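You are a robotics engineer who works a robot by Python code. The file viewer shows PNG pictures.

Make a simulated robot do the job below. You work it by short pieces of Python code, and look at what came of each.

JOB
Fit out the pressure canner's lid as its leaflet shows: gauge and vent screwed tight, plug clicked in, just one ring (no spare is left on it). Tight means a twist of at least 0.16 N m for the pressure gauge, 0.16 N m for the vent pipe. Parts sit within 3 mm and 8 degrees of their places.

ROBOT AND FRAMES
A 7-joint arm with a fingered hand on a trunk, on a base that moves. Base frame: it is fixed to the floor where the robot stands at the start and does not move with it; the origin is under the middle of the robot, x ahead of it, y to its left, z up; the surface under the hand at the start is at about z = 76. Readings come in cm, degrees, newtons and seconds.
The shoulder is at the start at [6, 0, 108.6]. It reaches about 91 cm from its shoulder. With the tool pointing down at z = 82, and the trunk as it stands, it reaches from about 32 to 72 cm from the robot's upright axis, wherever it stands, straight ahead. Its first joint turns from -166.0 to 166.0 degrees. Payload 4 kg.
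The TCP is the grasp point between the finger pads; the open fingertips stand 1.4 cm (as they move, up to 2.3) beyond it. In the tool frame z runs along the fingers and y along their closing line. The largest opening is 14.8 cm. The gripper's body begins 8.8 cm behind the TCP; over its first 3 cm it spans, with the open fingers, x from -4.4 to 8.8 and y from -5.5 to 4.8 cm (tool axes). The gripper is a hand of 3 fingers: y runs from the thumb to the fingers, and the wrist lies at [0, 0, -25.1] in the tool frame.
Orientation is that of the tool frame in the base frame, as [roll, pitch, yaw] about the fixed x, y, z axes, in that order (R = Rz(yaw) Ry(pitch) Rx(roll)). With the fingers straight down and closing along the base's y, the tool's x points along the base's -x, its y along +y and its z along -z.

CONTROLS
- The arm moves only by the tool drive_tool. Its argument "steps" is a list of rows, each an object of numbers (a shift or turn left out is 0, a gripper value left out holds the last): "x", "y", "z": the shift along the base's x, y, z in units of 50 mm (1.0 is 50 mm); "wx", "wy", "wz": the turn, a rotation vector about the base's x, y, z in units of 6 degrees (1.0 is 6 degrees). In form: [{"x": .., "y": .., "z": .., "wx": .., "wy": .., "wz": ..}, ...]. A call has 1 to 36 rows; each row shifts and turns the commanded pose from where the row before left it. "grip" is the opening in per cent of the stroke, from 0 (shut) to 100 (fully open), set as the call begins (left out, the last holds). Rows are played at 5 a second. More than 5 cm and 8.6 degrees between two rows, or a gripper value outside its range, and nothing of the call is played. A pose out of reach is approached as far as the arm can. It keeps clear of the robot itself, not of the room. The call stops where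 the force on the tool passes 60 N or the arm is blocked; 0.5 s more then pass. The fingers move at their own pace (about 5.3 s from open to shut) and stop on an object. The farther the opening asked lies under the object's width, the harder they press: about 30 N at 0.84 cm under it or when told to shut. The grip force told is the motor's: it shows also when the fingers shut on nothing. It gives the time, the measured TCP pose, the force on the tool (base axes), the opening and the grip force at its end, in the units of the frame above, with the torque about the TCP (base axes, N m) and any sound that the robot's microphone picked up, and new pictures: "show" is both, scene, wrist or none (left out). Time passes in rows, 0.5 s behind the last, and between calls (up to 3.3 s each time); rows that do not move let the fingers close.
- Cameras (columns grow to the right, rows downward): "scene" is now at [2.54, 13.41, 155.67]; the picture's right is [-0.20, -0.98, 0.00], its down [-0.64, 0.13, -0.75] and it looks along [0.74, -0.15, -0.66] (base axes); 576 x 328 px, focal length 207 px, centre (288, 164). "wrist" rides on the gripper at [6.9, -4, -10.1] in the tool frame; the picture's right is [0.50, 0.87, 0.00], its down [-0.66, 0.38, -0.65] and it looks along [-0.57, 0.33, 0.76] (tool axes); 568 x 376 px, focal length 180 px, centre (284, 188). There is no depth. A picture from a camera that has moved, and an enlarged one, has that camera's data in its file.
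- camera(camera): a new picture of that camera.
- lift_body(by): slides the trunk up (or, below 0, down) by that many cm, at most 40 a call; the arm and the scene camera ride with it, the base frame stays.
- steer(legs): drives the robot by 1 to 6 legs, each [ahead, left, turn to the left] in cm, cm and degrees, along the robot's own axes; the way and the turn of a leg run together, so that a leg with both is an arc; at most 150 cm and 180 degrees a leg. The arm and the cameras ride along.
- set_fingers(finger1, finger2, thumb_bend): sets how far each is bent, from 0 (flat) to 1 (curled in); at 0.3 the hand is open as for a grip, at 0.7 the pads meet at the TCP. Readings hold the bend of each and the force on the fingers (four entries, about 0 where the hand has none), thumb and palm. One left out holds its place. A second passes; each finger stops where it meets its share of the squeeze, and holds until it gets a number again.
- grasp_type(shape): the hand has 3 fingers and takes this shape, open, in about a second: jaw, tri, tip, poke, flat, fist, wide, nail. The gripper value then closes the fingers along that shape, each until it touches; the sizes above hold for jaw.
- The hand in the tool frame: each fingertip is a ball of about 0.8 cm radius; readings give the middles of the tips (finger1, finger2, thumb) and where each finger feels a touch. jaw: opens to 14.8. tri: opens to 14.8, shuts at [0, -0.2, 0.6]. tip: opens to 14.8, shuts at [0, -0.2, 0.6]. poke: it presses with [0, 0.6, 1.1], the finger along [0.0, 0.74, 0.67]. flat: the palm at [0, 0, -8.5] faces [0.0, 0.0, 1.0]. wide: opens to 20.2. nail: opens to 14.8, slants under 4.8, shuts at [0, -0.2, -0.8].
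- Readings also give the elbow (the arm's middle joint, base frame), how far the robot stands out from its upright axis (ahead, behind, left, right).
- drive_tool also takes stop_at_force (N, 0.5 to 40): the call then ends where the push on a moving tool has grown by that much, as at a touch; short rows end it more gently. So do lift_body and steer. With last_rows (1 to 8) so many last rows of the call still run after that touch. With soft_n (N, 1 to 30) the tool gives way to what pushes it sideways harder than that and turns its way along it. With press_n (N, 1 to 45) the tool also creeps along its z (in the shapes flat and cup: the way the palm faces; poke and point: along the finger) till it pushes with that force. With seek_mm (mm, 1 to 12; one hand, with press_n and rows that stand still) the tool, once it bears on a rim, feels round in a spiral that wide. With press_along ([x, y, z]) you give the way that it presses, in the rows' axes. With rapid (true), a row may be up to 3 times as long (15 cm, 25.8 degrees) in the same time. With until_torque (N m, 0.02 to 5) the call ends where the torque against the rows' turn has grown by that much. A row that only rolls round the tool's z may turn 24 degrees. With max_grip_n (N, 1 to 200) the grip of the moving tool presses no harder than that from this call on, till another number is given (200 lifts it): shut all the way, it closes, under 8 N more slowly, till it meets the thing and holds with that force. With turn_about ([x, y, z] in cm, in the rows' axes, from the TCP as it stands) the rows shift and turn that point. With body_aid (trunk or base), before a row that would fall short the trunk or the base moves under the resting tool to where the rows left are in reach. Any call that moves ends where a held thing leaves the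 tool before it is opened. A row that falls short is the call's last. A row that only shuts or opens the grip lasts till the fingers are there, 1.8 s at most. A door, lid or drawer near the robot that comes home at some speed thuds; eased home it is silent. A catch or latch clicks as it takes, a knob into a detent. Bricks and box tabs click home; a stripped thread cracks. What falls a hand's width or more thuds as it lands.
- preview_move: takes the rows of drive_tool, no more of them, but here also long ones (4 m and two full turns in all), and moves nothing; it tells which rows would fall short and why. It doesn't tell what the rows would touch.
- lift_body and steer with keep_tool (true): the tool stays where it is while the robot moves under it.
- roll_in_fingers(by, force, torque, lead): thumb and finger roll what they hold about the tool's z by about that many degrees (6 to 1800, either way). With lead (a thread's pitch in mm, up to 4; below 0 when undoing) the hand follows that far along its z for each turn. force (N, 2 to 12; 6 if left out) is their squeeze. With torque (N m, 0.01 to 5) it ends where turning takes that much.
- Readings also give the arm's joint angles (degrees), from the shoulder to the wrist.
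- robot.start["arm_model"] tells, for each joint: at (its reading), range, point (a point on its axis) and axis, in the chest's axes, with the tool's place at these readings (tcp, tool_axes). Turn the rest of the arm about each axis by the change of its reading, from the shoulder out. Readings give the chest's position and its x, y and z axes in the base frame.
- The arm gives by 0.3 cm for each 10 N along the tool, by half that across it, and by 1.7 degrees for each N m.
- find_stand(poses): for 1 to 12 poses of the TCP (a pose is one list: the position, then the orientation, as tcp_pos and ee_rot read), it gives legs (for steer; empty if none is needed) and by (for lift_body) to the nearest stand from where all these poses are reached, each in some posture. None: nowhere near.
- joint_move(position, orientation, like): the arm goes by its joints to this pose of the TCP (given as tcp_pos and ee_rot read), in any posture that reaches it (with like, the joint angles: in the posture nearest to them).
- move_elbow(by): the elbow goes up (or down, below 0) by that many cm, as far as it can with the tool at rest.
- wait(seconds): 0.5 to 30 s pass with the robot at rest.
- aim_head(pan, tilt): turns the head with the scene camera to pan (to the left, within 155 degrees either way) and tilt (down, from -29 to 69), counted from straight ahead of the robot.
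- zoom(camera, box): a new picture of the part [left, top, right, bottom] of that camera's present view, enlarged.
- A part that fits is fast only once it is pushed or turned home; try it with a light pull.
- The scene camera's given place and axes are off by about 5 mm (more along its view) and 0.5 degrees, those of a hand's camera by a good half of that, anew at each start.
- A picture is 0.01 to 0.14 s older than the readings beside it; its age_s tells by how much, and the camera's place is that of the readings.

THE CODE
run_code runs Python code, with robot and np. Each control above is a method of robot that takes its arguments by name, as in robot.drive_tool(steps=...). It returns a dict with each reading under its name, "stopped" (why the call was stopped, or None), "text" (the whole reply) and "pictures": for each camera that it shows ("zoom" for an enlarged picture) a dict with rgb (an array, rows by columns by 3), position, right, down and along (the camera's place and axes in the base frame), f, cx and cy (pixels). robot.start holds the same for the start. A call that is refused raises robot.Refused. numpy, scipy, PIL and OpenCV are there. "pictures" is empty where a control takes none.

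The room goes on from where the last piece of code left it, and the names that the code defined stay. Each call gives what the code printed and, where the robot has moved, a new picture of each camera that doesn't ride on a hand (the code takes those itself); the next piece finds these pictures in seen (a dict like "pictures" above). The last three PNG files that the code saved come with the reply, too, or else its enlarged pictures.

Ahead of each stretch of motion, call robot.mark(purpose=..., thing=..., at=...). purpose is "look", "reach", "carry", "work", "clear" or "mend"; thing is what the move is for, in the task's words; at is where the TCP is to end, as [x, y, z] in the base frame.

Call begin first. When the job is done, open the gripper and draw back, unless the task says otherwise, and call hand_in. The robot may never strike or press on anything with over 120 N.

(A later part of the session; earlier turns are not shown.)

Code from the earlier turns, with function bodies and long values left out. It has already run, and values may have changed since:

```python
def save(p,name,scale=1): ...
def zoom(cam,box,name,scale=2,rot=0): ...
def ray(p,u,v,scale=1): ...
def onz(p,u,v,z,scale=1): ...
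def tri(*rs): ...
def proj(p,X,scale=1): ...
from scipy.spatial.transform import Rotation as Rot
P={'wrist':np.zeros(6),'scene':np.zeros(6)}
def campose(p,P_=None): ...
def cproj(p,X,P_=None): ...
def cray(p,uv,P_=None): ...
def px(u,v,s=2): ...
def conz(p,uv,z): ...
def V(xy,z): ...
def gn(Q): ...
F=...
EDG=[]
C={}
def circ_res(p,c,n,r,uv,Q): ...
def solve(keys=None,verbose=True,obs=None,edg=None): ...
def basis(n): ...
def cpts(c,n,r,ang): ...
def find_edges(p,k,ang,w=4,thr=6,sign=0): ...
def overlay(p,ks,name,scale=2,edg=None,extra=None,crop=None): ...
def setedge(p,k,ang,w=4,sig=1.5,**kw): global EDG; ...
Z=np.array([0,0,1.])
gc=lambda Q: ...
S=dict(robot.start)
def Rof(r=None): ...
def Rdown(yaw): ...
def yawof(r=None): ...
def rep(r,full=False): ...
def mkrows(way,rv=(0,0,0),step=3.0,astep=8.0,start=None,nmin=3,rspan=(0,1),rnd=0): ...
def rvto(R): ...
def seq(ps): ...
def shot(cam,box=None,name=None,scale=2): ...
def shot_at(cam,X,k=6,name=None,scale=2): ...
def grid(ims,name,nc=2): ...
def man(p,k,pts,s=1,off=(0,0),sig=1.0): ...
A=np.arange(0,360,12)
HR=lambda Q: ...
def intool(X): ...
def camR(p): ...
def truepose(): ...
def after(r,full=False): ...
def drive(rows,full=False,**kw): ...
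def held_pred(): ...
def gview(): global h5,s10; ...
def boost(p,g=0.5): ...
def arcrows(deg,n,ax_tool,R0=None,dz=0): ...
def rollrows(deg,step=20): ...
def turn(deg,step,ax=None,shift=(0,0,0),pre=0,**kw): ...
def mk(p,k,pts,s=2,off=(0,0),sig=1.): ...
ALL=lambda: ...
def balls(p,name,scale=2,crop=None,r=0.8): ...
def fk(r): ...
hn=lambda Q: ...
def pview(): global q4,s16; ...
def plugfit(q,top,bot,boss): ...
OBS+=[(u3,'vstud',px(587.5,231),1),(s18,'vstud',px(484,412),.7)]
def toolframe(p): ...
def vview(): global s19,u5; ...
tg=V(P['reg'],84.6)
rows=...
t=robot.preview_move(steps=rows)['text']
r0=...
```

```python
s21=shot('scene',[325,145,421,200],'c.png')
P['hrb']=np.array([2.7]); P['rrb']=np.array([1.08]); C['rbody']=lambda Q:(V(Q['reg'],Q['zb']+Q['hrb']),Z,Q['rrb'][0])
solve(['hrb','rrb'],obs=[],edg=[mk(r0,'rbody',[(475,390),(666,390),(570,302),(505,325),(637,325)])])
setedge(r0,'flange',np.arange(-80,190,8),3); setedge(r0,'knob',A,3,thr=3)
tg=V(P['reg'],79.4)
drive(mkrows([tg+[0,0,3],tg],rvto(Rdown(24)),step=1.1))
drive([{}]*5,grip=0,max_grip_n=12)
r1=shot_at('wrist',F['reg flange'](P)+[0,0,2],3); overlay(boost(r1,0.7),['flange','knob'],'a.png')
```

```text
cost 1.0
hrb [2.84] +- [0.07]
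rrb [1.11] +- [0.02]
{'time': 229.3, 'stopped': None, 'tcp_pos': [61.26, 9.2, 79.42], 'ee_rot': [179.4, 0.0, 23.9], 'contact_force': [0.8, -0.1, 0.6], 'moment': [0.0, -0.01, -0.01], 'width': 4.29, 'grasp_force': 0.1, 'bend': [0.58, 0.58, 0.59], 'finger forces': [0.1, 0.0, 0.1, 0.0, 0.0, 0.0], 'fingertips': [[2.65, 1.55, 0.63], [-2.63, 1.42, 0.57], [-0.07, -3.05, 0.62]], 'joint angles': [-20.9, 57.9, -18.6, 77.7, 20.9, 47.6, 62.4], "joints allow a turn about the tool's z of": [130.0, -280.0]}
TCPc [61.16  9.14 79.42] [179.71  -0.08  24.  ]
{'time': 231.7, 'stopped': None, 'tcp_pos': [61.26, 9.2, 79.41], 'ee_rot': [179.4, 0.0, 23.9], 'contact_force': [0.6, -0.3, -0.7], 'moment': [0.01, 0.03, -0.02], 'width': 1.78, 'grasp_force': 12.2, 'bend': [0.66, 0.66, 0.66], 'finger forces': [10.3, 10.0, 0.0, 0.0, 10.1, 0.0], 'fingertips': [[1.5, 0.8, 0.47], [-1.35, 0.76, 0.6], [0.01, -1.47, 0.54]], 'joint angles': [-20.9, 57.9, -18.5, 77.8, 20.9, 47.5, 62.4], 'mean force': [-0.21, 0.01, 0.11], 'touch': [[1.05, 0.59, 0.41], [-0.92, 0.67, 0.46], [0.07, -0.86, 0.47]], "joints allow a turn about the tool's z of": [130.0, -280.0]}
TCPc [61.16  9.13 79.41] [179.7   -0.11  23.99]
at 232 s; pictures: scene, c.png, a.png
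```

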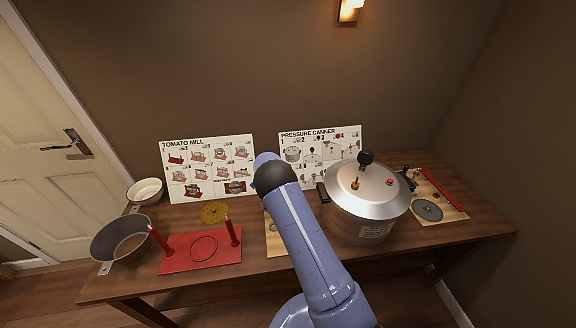

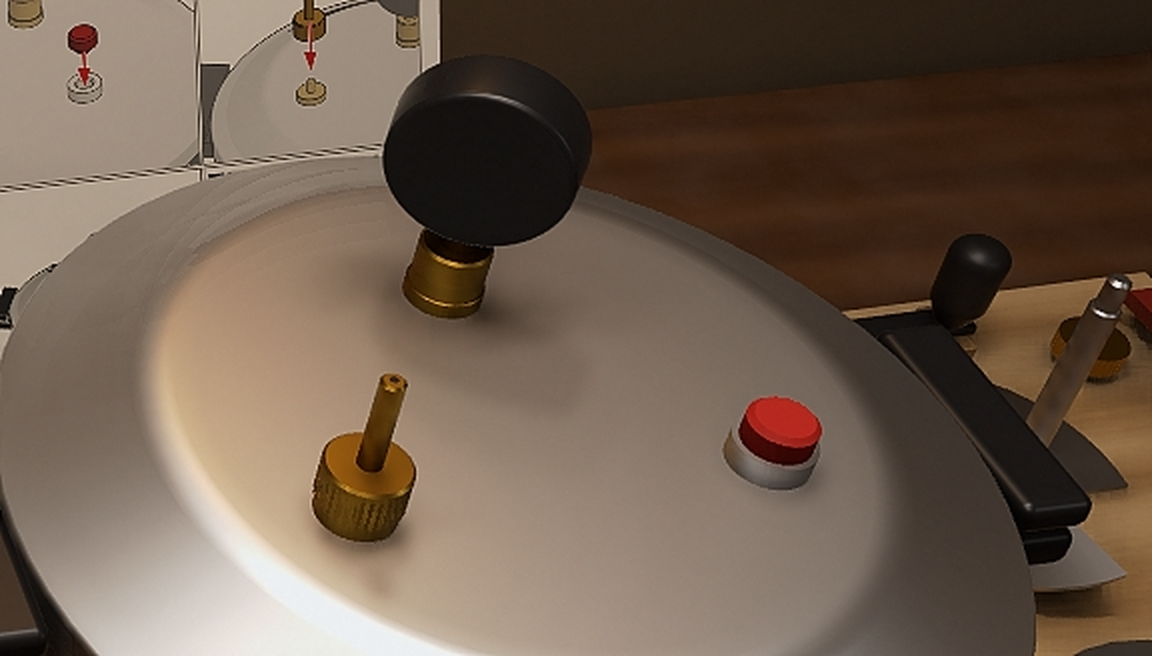

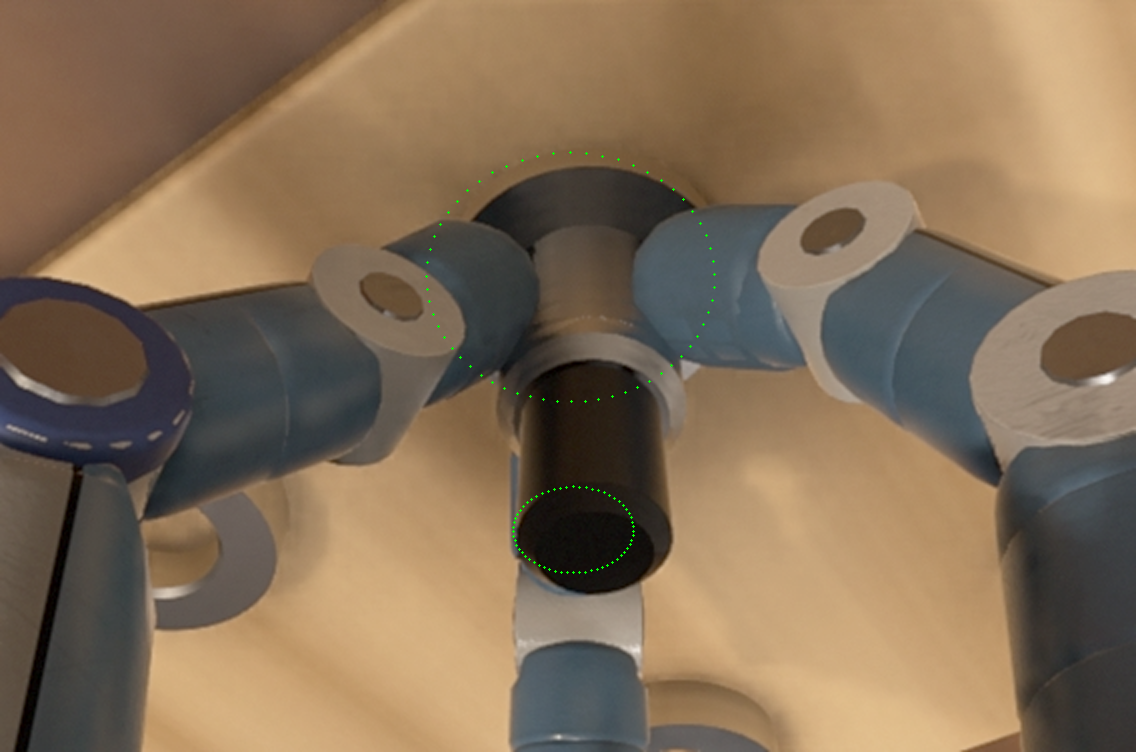

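```python
robot.mark(purpose='carry',thing='regulator weight',at=[49.5,-20.7,105.0])
F['mtip']=lambda Q:V(Q['vstud'],Q['zl']-Q['hstud']+Q['hvent']); F['mnut']=lambda Q:V(Q['vstud'],Q['zl']-Q['hstud']+Q['hnut'])
C['mnutc']=lambda Q:(F['mnut'](Q),Z,Q['rvn'][0]); C['mtipc']=lambda Q:(F['mtip'](Q),Z,Q['rvt'][0])
Rg=Rdown(115); tg=V(P['vstud']+[0.03,-0.08],110.0)-Rg.apply([0.05,0.15,0])
rows=mkrows([V(S['tcp_pos'][:2],88),V(S['tcp_pos'][:2]+[-1,-1],111),tg+[0,0,2.0],tg],rvto(Rg),step=3.0,rnd=8,rspan=(0.15,0.8))
print(len(rows),robot.preview_move(steps=rows)['text'])
drive(rows)
r2=shot_at('wrist',S['tcp_pos']+Rof().apply([0,0,1.6]),3.2); overlay(boost(r2,0.6),['mnutc','mtipc'],'a.png')
s22=shot('scene',[315,145,411,200],'b.png')
```

```text
28 every row is in reach
fingertips at the last pose, as now bent (base frame): [[49.5, -19.1, 109.4], [50.7, -21.7, 109.4], [48.1, -21.3, 109.4]]
{'time': 237.7, 'stopped': None, 'tcp_pos': [49.47, -20.89, 110.0], 'ee_rot': [-179.7, -0.1, 115.0], 'contact_force': [0.5, 0.2, -0.3], 'moment': [0.04, -0.01, 0.0], 'width': 1.77, 'grasp_force': 12.0, 'bend': [0.65, 0.66, 0.66], 'finger forces': [10.5, 10.7, 0.1, 0.0, 9.4, 0.0], 'fingertips': [[1.48, 0.91, 0.44], [-1.45, 0.94, 0.48], [0.01, -1.47, 0.54]], 'joint angles': [16.9, 22.0, -11.8, 81.1, 4.3, 77.5, -53.7], 'touch': [[0.98, 0.71, 0.52], [-0.86, 0.73, 0.49], [0.03, -0.85, 0.49]], "joints allow a turn about the tool's z of": [270.0, -130.0]}
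TCPc [ 49.52 -20.65 110.04] [-179.75   -0.04  114.82]
at 238 s; pictures: scene, a.png, b.png
```

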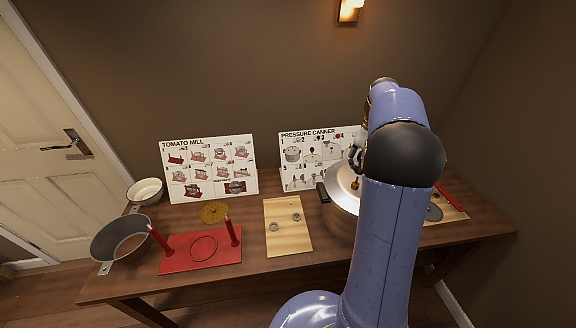

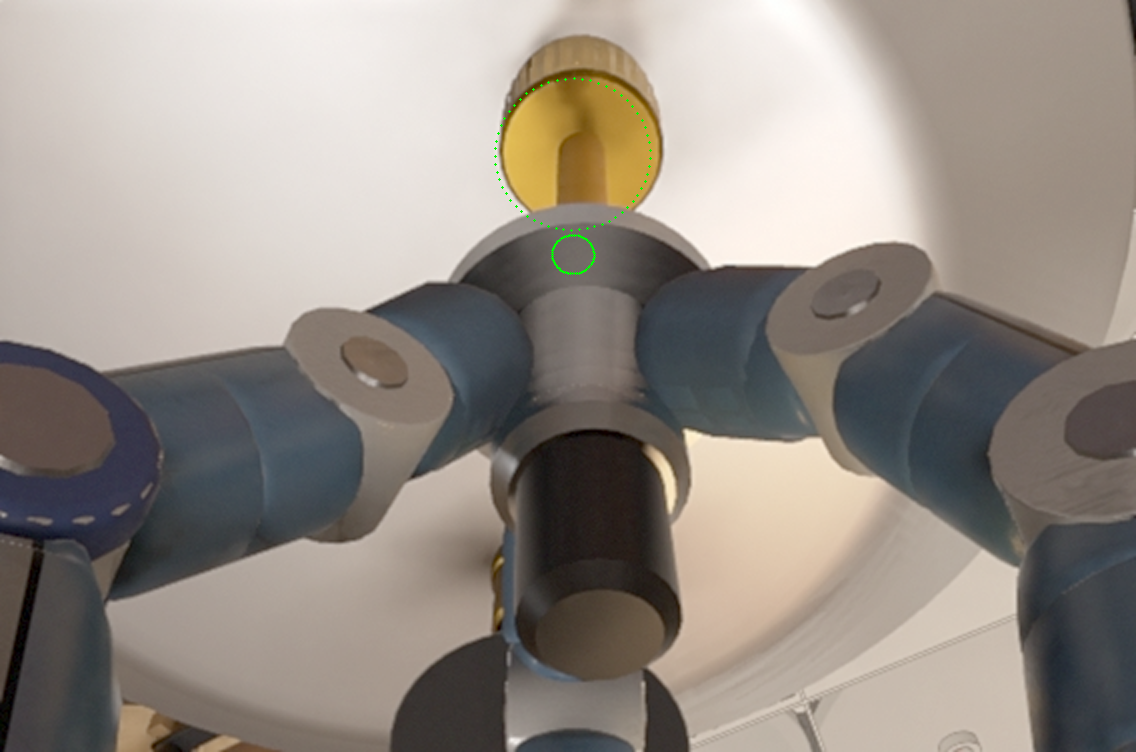

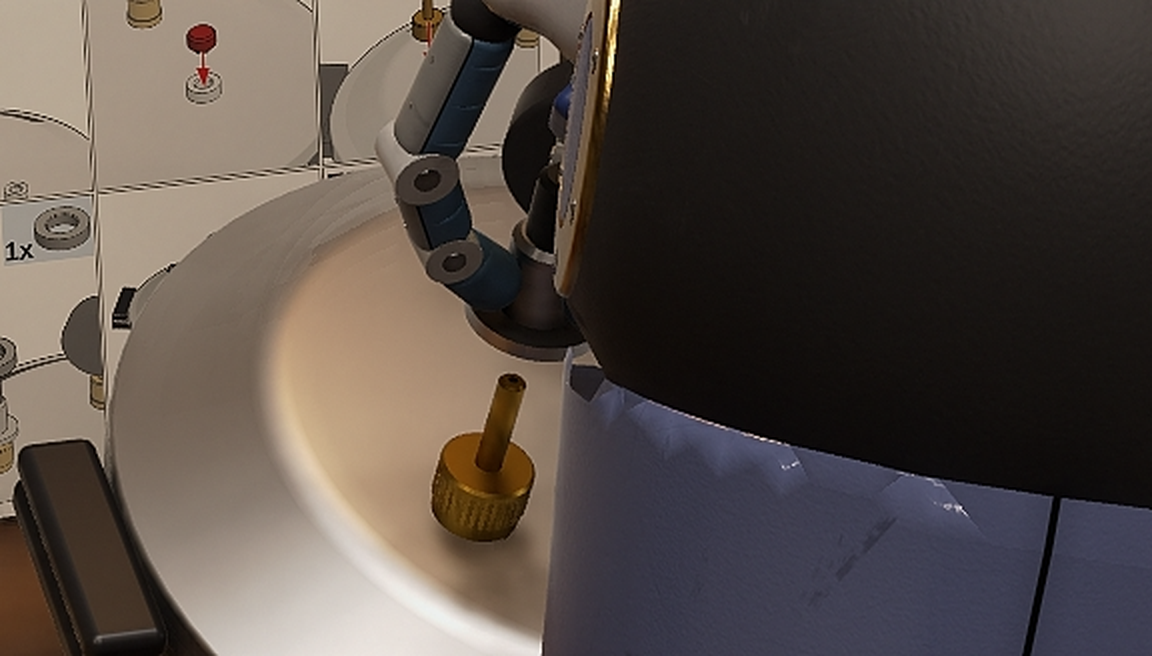

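```python
r3=shot_at('wrist',F['mnut'](P),6)
man(r2,'mnutc',[(503,150),(581,77),(659,150),(527,205),(637,203)],2); OBS.append((s22,'mtip',px(512.5,381.5),.7))
for o in OBS+EDG: P.setdefault('pose_'+o[0]['pid'],np.zeros(6))
pk=['pose_'+r2['pid'],'pose_'+s22['pid']]; solve(pk,verbose=False)
setedge(r3,'mnutc',np.arange(25,270,6),3,sign=-1); solve(pk,verbose=pk)
P['hp']=S['tcp_pos']+Rof().apply([0,0.1,2.45]); P['hpr']=np.zeros(2)
C['Rf']=lambda Q:(Q['hp']+hn(Q)*Q['hfl'][0],hn(Q),Q['rfl'][0]); C['Rfb']=lambda Q:(Q['hp']+hn(Q)*Q['hfb'][0],hn(Q),Q['rfl'][0]); C['Rk']=lambda Q:(Q['hp']+hn(Q)*Q['hreg'][0],hn(Q),Q['rknob'][0]); C['Rb']=lambda Q:(Q['hp']+hn(Q)*Q['hrb'][0],hn(Q),Q['rrb'][0])
P['hfb']=np.array([0.05])
E=[mk(r2,'Rk',[(535,635),(600,590),(664,632),(600,680)]),mk(r2,'Rf',[(580,222),(500,247),(665,246),(470,272)]),mk(r2,'Rfb',[(580,203),(490,234),(675,234)]),mk(r2,'Rb',[(491,480),(691,480),(590,401)],sig=2),
   mk(s22,'Rfb',[(467,322),(490,345),(520,357),(550,360)],sig=1)]
solve(['hp','hpr','hfb'],obs=[],edg=E)
print('bottom - tip',P['hp']-F['mtip'](P)); T,Rt=toolframe(r2); print('in tool',Rt.inv().apply(P['hp']-T),T)
overlay(boost(r2,0.6),['Rf','Rfb','Rk','Rb','mnutc'],'a.png'); overlay(boost(s22,0.6),['Rf','Rfb','Rb','mtipc'],'b.png',5,crop=(950,400,1650,1400))
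```

```text
cost 51.8
pose_w68 [-0.12  0.04 -0.   -0.02 -0.05 -0.02] +- [0.03 0.04 0.06 0.09 0.09 0.1 ]
pose_s68 [-0.01 -0.03  0.    0.05 -0.01 -0.01] +- [0.08 0.08 0.09 0.06 0.06 0.1 ]
cost 3.2
hp [ 49.53 -20.68 107.78] +- [0.03 0.03 0.08]
hpr [-1.1   1.15] +- [0.52 0.67]
hfb [-0.] +- [0.06]
bottom - tip [ 0.01 -0.06  2.58]
in tool [0.06 0.12 2.29] [ 49.46 -20.78 110.06]
at 238 s; pictures: a.png, b.png
```

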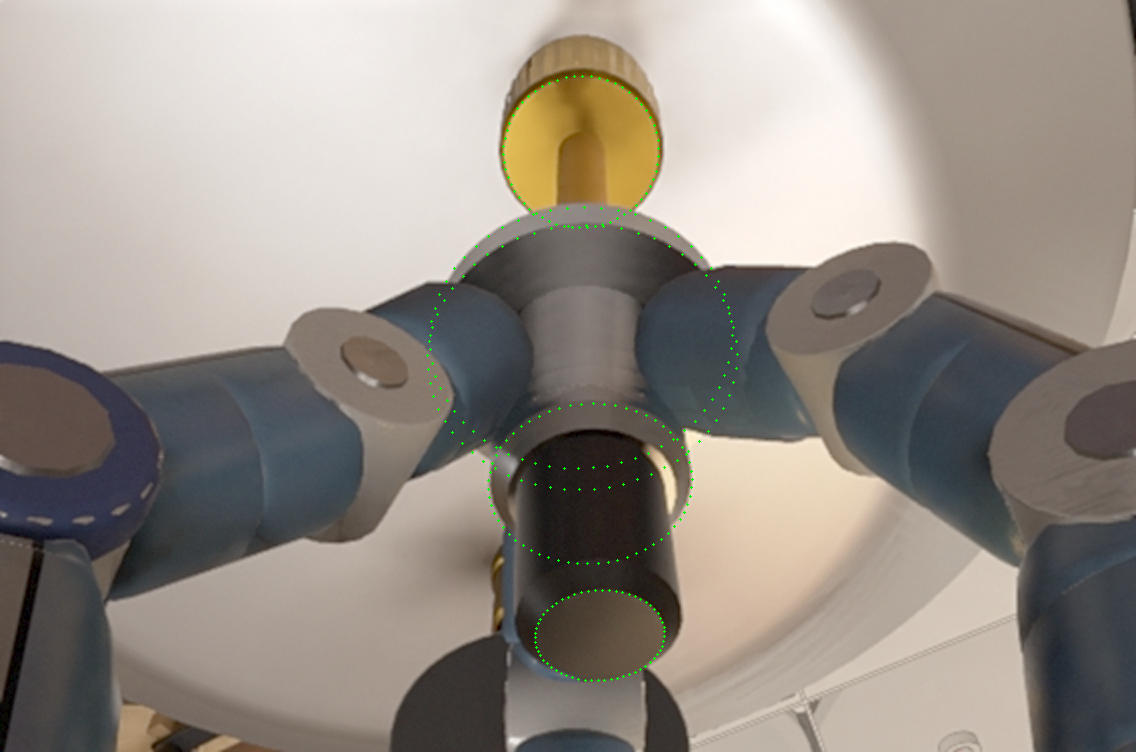

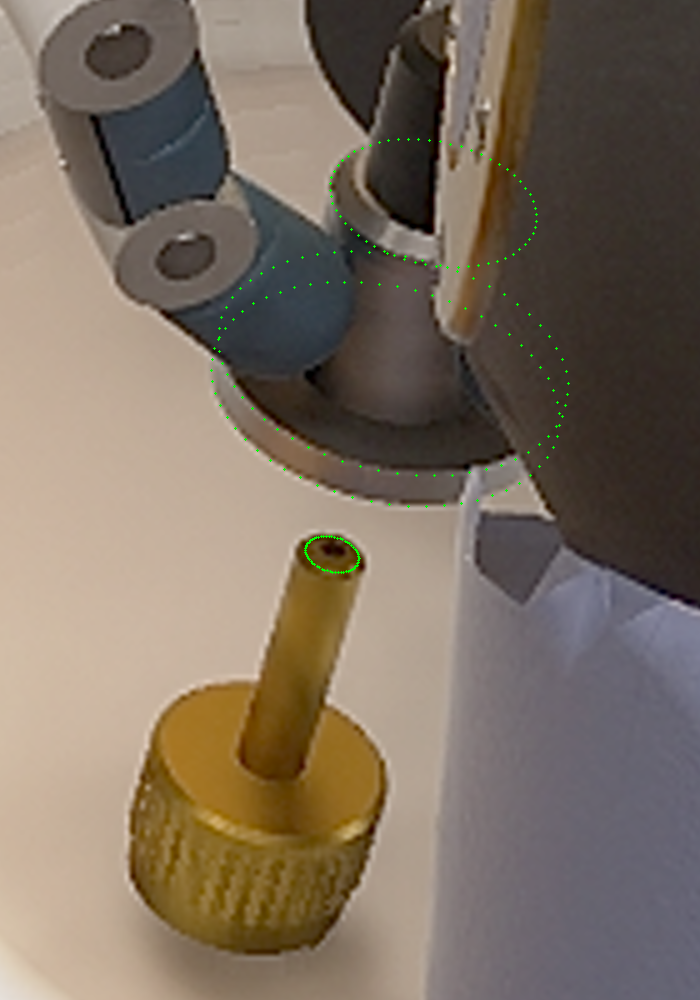

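```python
RB=Rt.inv().apply(P['hp']-T); z_start=S['tcp_pos'][2]
rows=mkrows([S['tcp_pos']+[-0.055,0.02,-1.4],S['tcp_pos']+[-0.055,0.02,-2.3]],[1.1,-1.15,0],step=0.45)+[dict(z=-0.12/5)]*6+[dict(z=-0.25/5)]*5+[dict(z=-0.14/5)]*14
r=drive(rows,stop_at_force=3.5)
print('sunk',z_start-S['tcp_pos'][2])
def rview():
    global r4,s23
    r4=shot_at('wrist',S['tcp_pos']+Rof().apply([0,0,1.0]),3.2); overlay(boost(r4,0.6),['mnutc'],'a.png')
    s23=shot('scene',[315,145,411,200]); overlay(boost(s23,0.6),[],'b.png',5,crop=(900,600,1650,1400))
rview()
```

```text
{'time': 243.7, 'stopped': "stopped in row 28: the force on the tool changed by as much as was asked; the commanded pose now lies on the row's line, as far along as the tool got", 'tcp_pos': [49.32, -20.71, 104.79], 'ee_rot': [178.8, -0.6, 114.8], 'contact_force': [-0.6, -0.8, 0.7], 'moment': [-0.01, 0.02, 0.0], 'width': 1.82, 'grasp_force': 12.2, 'bend': [0.66, 0.66, 0.66], 'finger forces': [12.1, 12.0, 0.0, 0.0, 9.0, 0.0], 'fingertips': [[1.4, 0.96, 0.54], [-1.45, 0.94, 0.48], [0.01, -1.47, 0.54]], 'joint angles': [17.9, 23.1, -11.2, 88.7, 6.1, 68.3, -55.4], 'touch': [[0.84, 0.71, 0.48], [-0.88, 0.83, 0.54], [-0.01, -0.76, 0.49]], "joints allow a turn about the tool's z of": [270.0, -130.0], 'stopped in row 28': "the force on the tool changed by as much as was asked; the commanded pose now lies on the row's line, as far along as the tool got"}
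TCPc [ 49.44 -20.67 104.86] [178.7   -0.63 114.83]
sunk 5.179748481708515
at 244 s; pictures: scene, a.png, b.png
```

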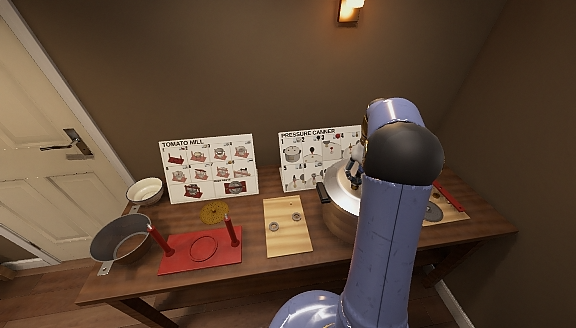

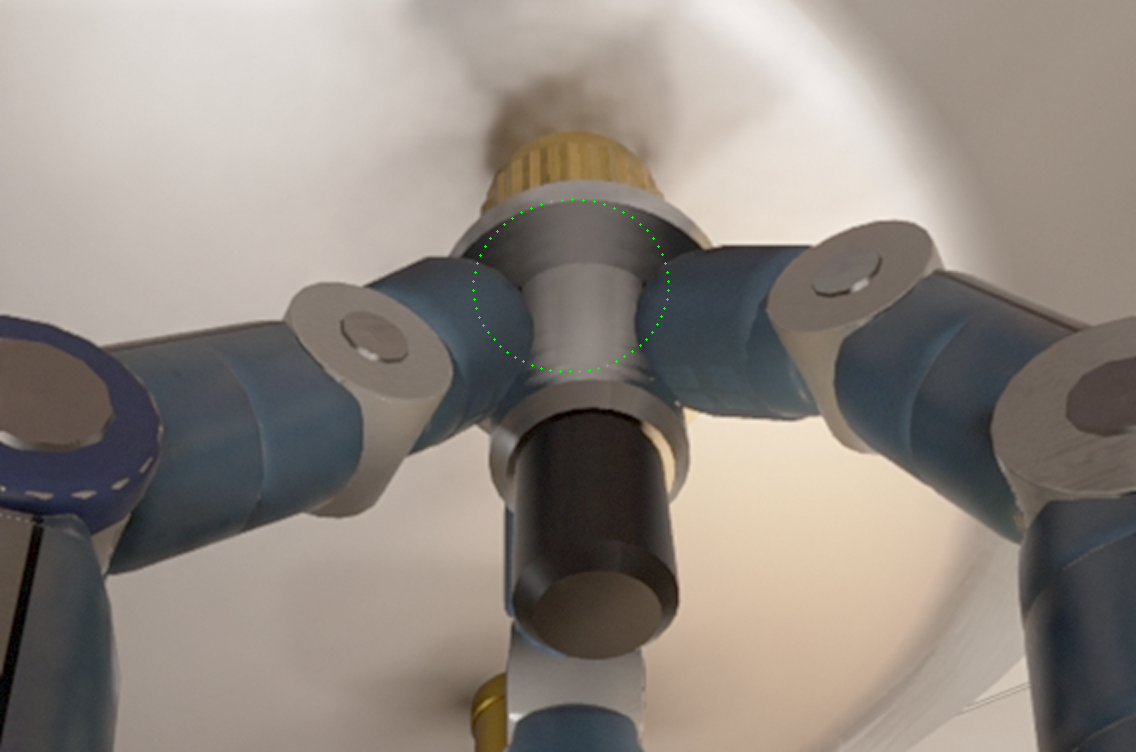

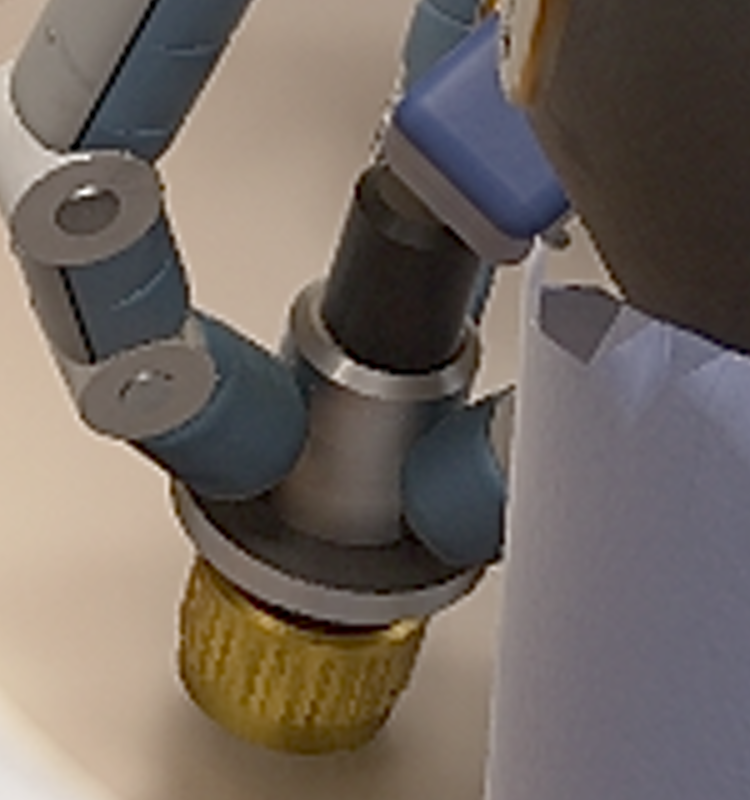

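```python
robot.mark(purpose='clear',thing='regulator weight',at=[49.5,-20.7,112])
drive([{}],grip=40)
rview()
robot.mark(purpose='reach',thing='ring',at=[53.35,9.9,78.5])
tg=V(P['ringL'],81.5)
rows=mkrows([V(S['tcp_pos'][:2],113.2),V(P['ringL']+[-0.3,-0.3],106),tg],rvto(Rdown(140)),step=3.2,rnd=5,rspan=(0.25,0.9))
t=robot.preview_move(steps=rows)['text']; print(len(rows),t)
print((S['tcp_pos']+np.cumsum([[r['x']*5,r['y']*5,r['z']*5] for r in rows],0)).round(1).tolist()[:12])
if t.startswith('every') and S['width']>5.3:
    drive(rows)
    k0=shot_at('wrist',F['ringL'](P),3); overlay(boost(k0,0.7),['ringLo','ringLi'],'a.png')
    s24=shot('scene',[325,145,421,200],'c.png')
```

```text
{'time': 245.5, 'stopped': None, 'tcp_pos': [49.33, -20.71, 104.77], 'ee_rot': [178.8, -0.6, 114.8], 'contact_force': [-0.1, 0.6, 0.4], 'moment': [0.0, -0.02, 0.04], 'width': 6.0, 'grasp_force': 0.1, 'bend': [0.54, 0.54, 0.54], 'finger forces': [0.1, 0.0, 0.1, 0.1, 0.0, 0.0], 'fingertips': [[3.19, 1.93, 0.61], [-3.28, 1.91, 0.6], [0.03, -3.75, 0.6]], 'joint angles': [17.9, 23.2, -11.2, 88.7, 6.1, 68.2, -55.4], 'mean force': [0.1, -0.1, 0.28], "joints allow a turn about the tool's z of": [270.0, -130.0]}
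TCPc [ 49.45 -20.67 104.83] [178.69  -0.63 114.84]
26 every row is in reach
fingertips at the last pose, as now bent (base frame): [[52.0, 13.3, 80.8], [57.0, 9.2, 80.8], [50.8, 7.0, 80.8]]
[[49.5, -20.7, 105.1], [49.5, -20.7, 105.8], [49.5, -20.7, 107.0], [49.5, -20.7, 108.7], [49.5, -20.4, 110.8], [49.7, -18.4, 112.2], [50.1, -15.4, 111.9], [50.4, -12.4, 111.2], [50.8, -9.4, 110.5], [51.1, -6.4, 109.8], [51.5, -3.4, 109.1], [51.8, -0.4, 108.4]]
{'time': 251.3, 'stopped': None, 'tcp_pos': [53.25, 9.8, 81.38], 'ee_rot': [-179.8, 0.1, 140.3], 'contact_force': [-0.5, 0.3, -0.3], 'moment': [-0.02, 0.0, -0.01], 'width': 5.99, 'grasp_force': 0.0, 'bend': [0.54, 0.54, 0.54], 'finger forces': [0.0, 0.0, 0.1, 0.0, 0.0, 0.0], 'fingertips': [[3.19, 1.93, 0.61], [-3.28, 1.91, 0.6], [0.03, -3.75, 0.6]], 'joint angles': [-9.2, 44.3, 3.6, 99.2, -4.5, 36.7, -34.9], "joints allow a turn about the tool's z of": [260.0, -180.0]}
TCPc [53.26  9.89 81.49] [-179.83    0.08  140.29]
at 251 s; pictures: scene, b.png, a.png, c.png
```

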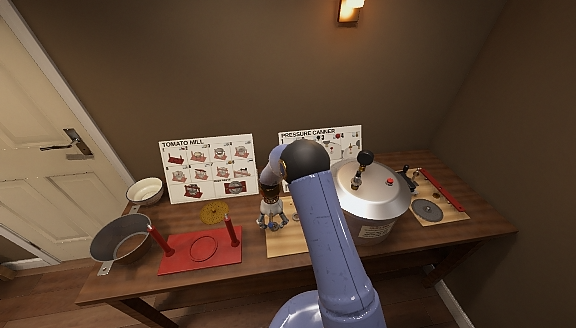

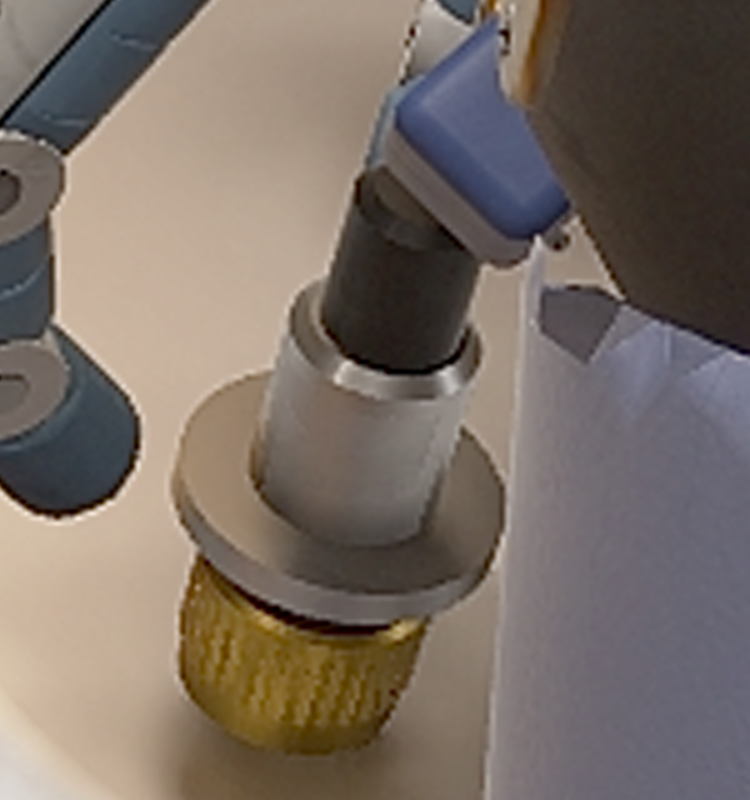

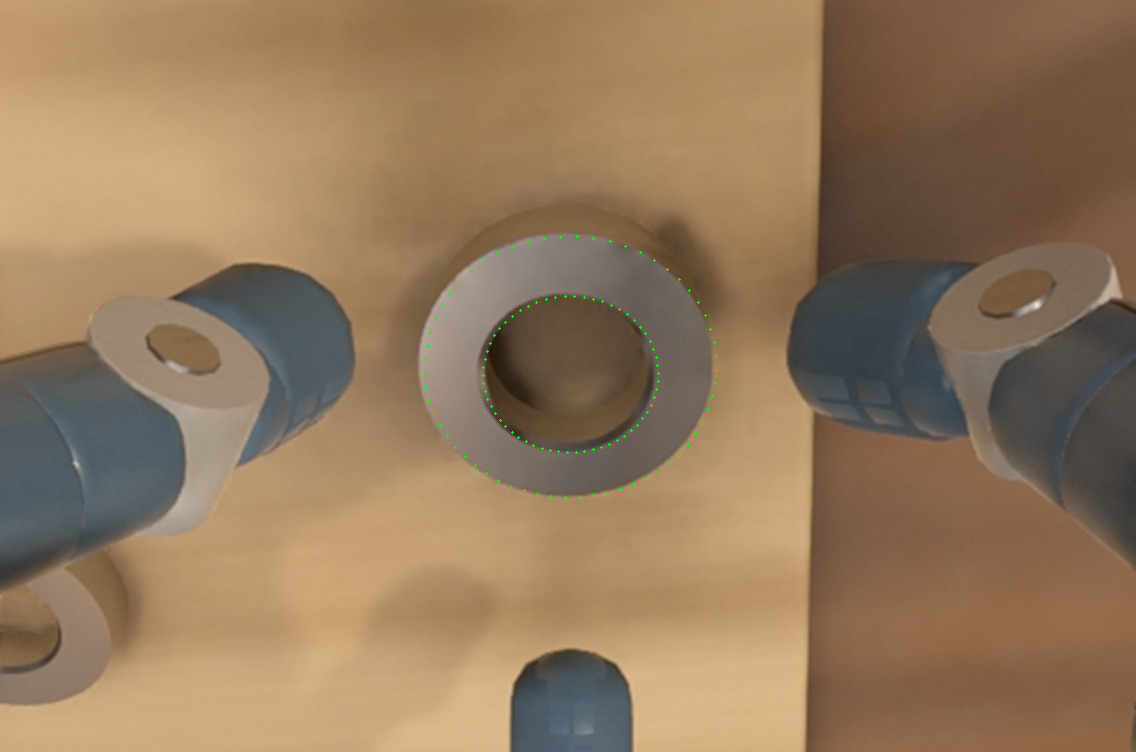

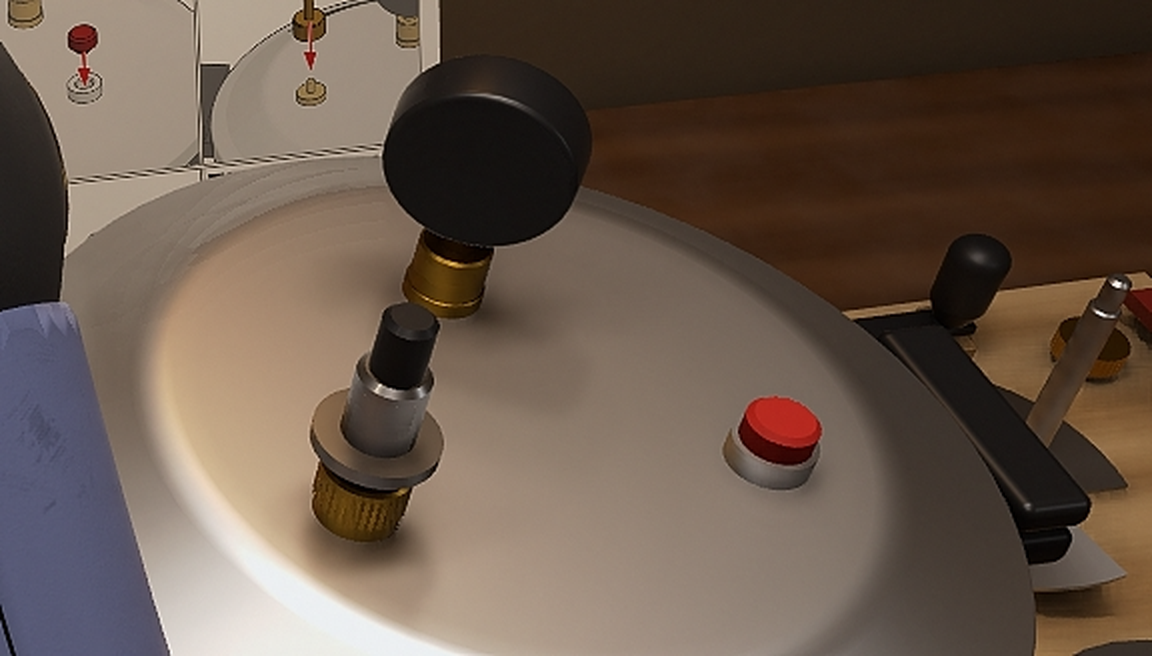

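```python
tg=V(P['ringL']+[-0.02,-0.07],78.52)
r=drive(mkrows([tg+[0,0,1.5],tg],rvto(Rdown(140)),step=0.45),stop_at_force=4)
k1=shot_at('wrist',F['ringL'](P),3); overlay(boost(k1,0.7),['ringLo','ringLi'],'a.png')
drive([{}]*4,grip=0,max_grip_n=10)
k2=shot_at('wrist',F['ringL'](P),3); overlay(boost(k2,0.7),['ringLo','ringLi'],'b.png')
```

```text
{'time': 253.3, 'stopped': None, 'tcp_pos': [53.31, 9.7, 78.58], 'ee_rot': [179.8, -0.2, 139.9], 'contact_force': [0.3, 0.0, 0.4], 'moment': [0.0, -0.02, -0.01], 'width': 5.99, 'grasp_force': 0.2, 'bend': [0.54, 0.54, 0.54], 'finger forces': [0.1, 0.5, 0.1, 0.0, 0.0, 0.0], 'fingertips': [[3.19, 1.93, 0.61], [-3.28, 1.91, 0.6], [0.03, -3.75, 0.6]], 'joint angles': [-8.8, 47.9, 3.7, 98.9, -4.5, 33.2, -34.9], 'touch': [None, [-3.38, 1.59, 1.55], None], "joints allow a turn about the tool's z of": [260.0, -180.0]}
TCPc [53.27  9.8  78.51] [179.75  -0.2  139.8 ]
{'time': 255.4, 'stopped': None, 'tcp_pos': [53.33, 9.7, 78.54], 'ee_rot': [179.8, -0.1, 139.9], 'contact_force': [-0.1, -0.3, 0.1], 'moment': [-0.03, 0.01, -0.02], 'width': 3.86, 'grasp_force': 10.2, 'bend': [0.61, 0.6, 0.6], 'finger forces': [8.2, 8.4, 0.0, 0.0, 8.0, 0.0], 'fingertips': [[2.22, 1.26, 0.54], [-2.31, 1.32, 0.53], [0.03, -2.62, 0.54]], 'joint angles': [-8.8, 48.0, 3.7, 98.9, -4.5, 33.2, -34.9], 'mean force': [-0.27, 0.1, 0.26], 'touch': [[1.73, 1.1, 0.53], [-1.9, 1.0, 0.52], [0.16, -2.0, 0.51]], "joints allow a turn about the tool's z of": [260.0, -180.0]}
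TCPc [53.28  9.8  78.47] [179.74  -0.16 139.8 ]
at 255 s; pictures: scene, a.png, b.png
```

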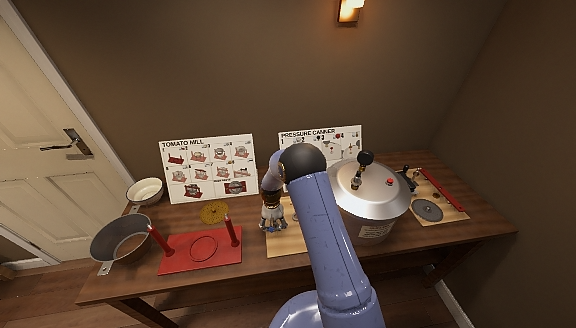

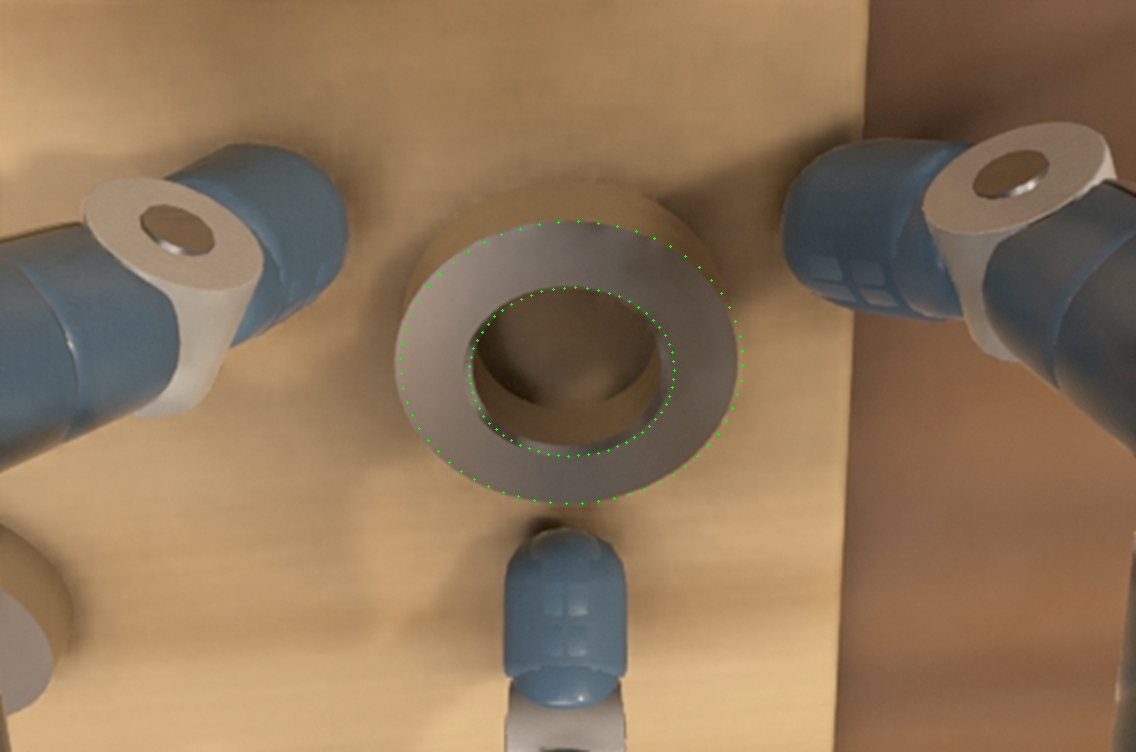

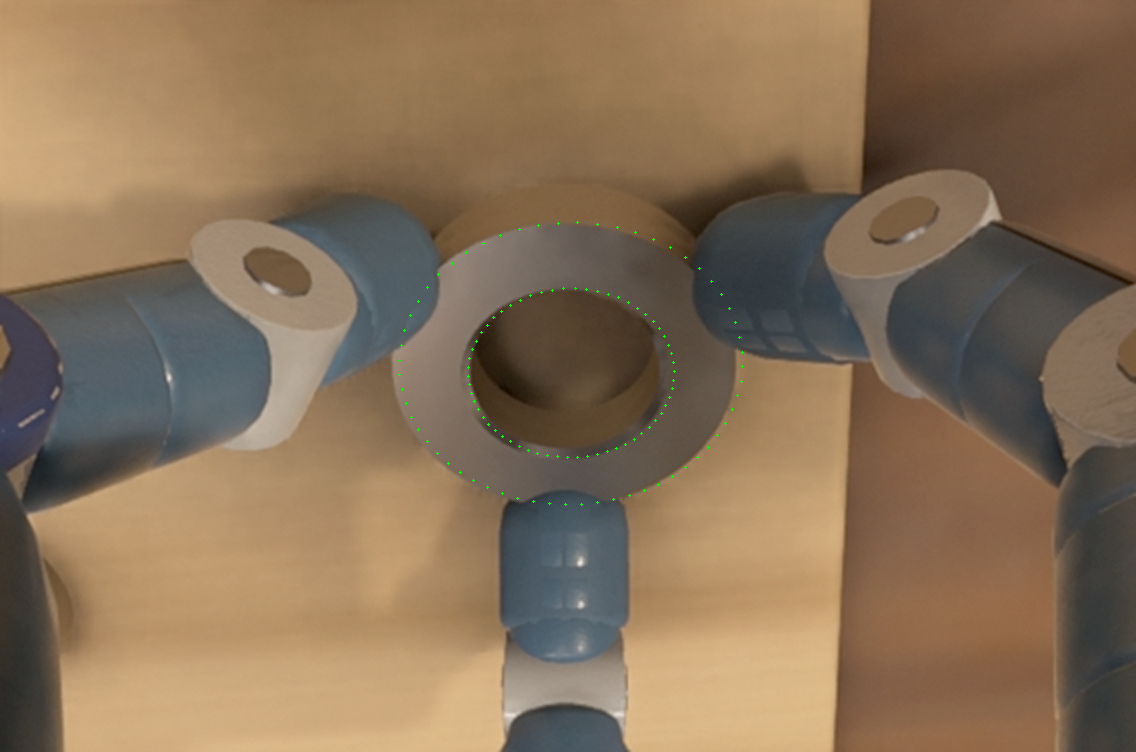

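```python
robot.mark(purpose='carry',thing='ring',at=[49.5,-20.7,104.7])
P['zr']=np.array([102.6]); P['rtilt']=np.zeros(2); P['rxy']=np.zeros(2)
rn=lambda Q:Rot.from_rotvec(np.radians([Q['rtilt'][0],Q['rtilt'][1],0])).apply(Z); rb=lambda Q:V(Q['vstud']+Q['rxy'],Q['zr'])
C['Mf']=lambda Q:(rb(Q)+rn(Q)*Q['hfl'][0],rn(Q),Q['rfl'][0]); C['Mk']=lambda Q:(rb(Q)+rn(Q)*Q['hreg'][0],rn(Q),Q['rknob'][0]); C['Mb']=lambda Q:(rb(Q)+rn(Q)*Q['hrb'][0],rn(Q),Q['rrb'][0]); F['Mkc']=lambda Q:C['Mk'](Q)[0]
Rg=Rdown(195); tg=V(P['vstud']+[0.02,-0.03],110.5)
rows=mkrows([V(S['tcp_pos'][:2],88),V(S['tcp_pos'][:2]+[-0.5,-1],112),tg+[0,0,2.0],tg],rvto(Rg),step=2.7,rnd=8,rspan=(0.15,0.8))
print(len(rows),robot.preview_move(steps=rows)['text'])
drive(rows)
k3=shot_at('wrist',S['tcp_pos']+Rof().apply([0,0,2.6]),3.5); overlay(boost(k3,0.6),['Mf','Mk','Mb'],'a.png')
s25=shot('scene',[315,145,411,200],'b.png')
s26=shot('scene',[272,142,368,197],'c.png')
```

```text
31 every row is in reach
fingertips at the last pose, as now bent (base frame): [[47.0, -20.0, 109.9], [51.3, -18.8, 110.0], [50.1, -23.2, 110.0]]
{'time': 261.9, 'stopped': None, 'tcp_pos': [49.51, -20.79, 110.45], 'ee_rot': [-179.8, 0.1, -165.0], 'contact_force': [0.0, 0.5, -1.3], 'moment': [0.01, 0.0, 0.02], 'width': 3.88, 'grasp_force': 9.8, 'bend': [0.61, 0.6, 0.6], 'finger forces': [8.0, 7.9, 0.0, 0.1, 8.1, 0.0], 'fingertips': [[2.22, 1.26, 0.54], [-2.31, 1.32, 0.53], [0.03, -2.62, 0.54]], 'joint angles': [30.2, 21.5, 6.6, 80.9, -2.6, 77.5, -128.6], 'touch': [[1.73, 1.06, 0.49], [-1.82, 1.01, 0.54], [0.07, -2.0, 0.5]], "joints allow a turn about the tool's z of": [350.0, -50.0]}
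TCPc [ 49.54 -20.66 110.34] [-179.7     0.07 -164.96]
at 262 s; pictures: scene, a.png, b.png, c.png
```

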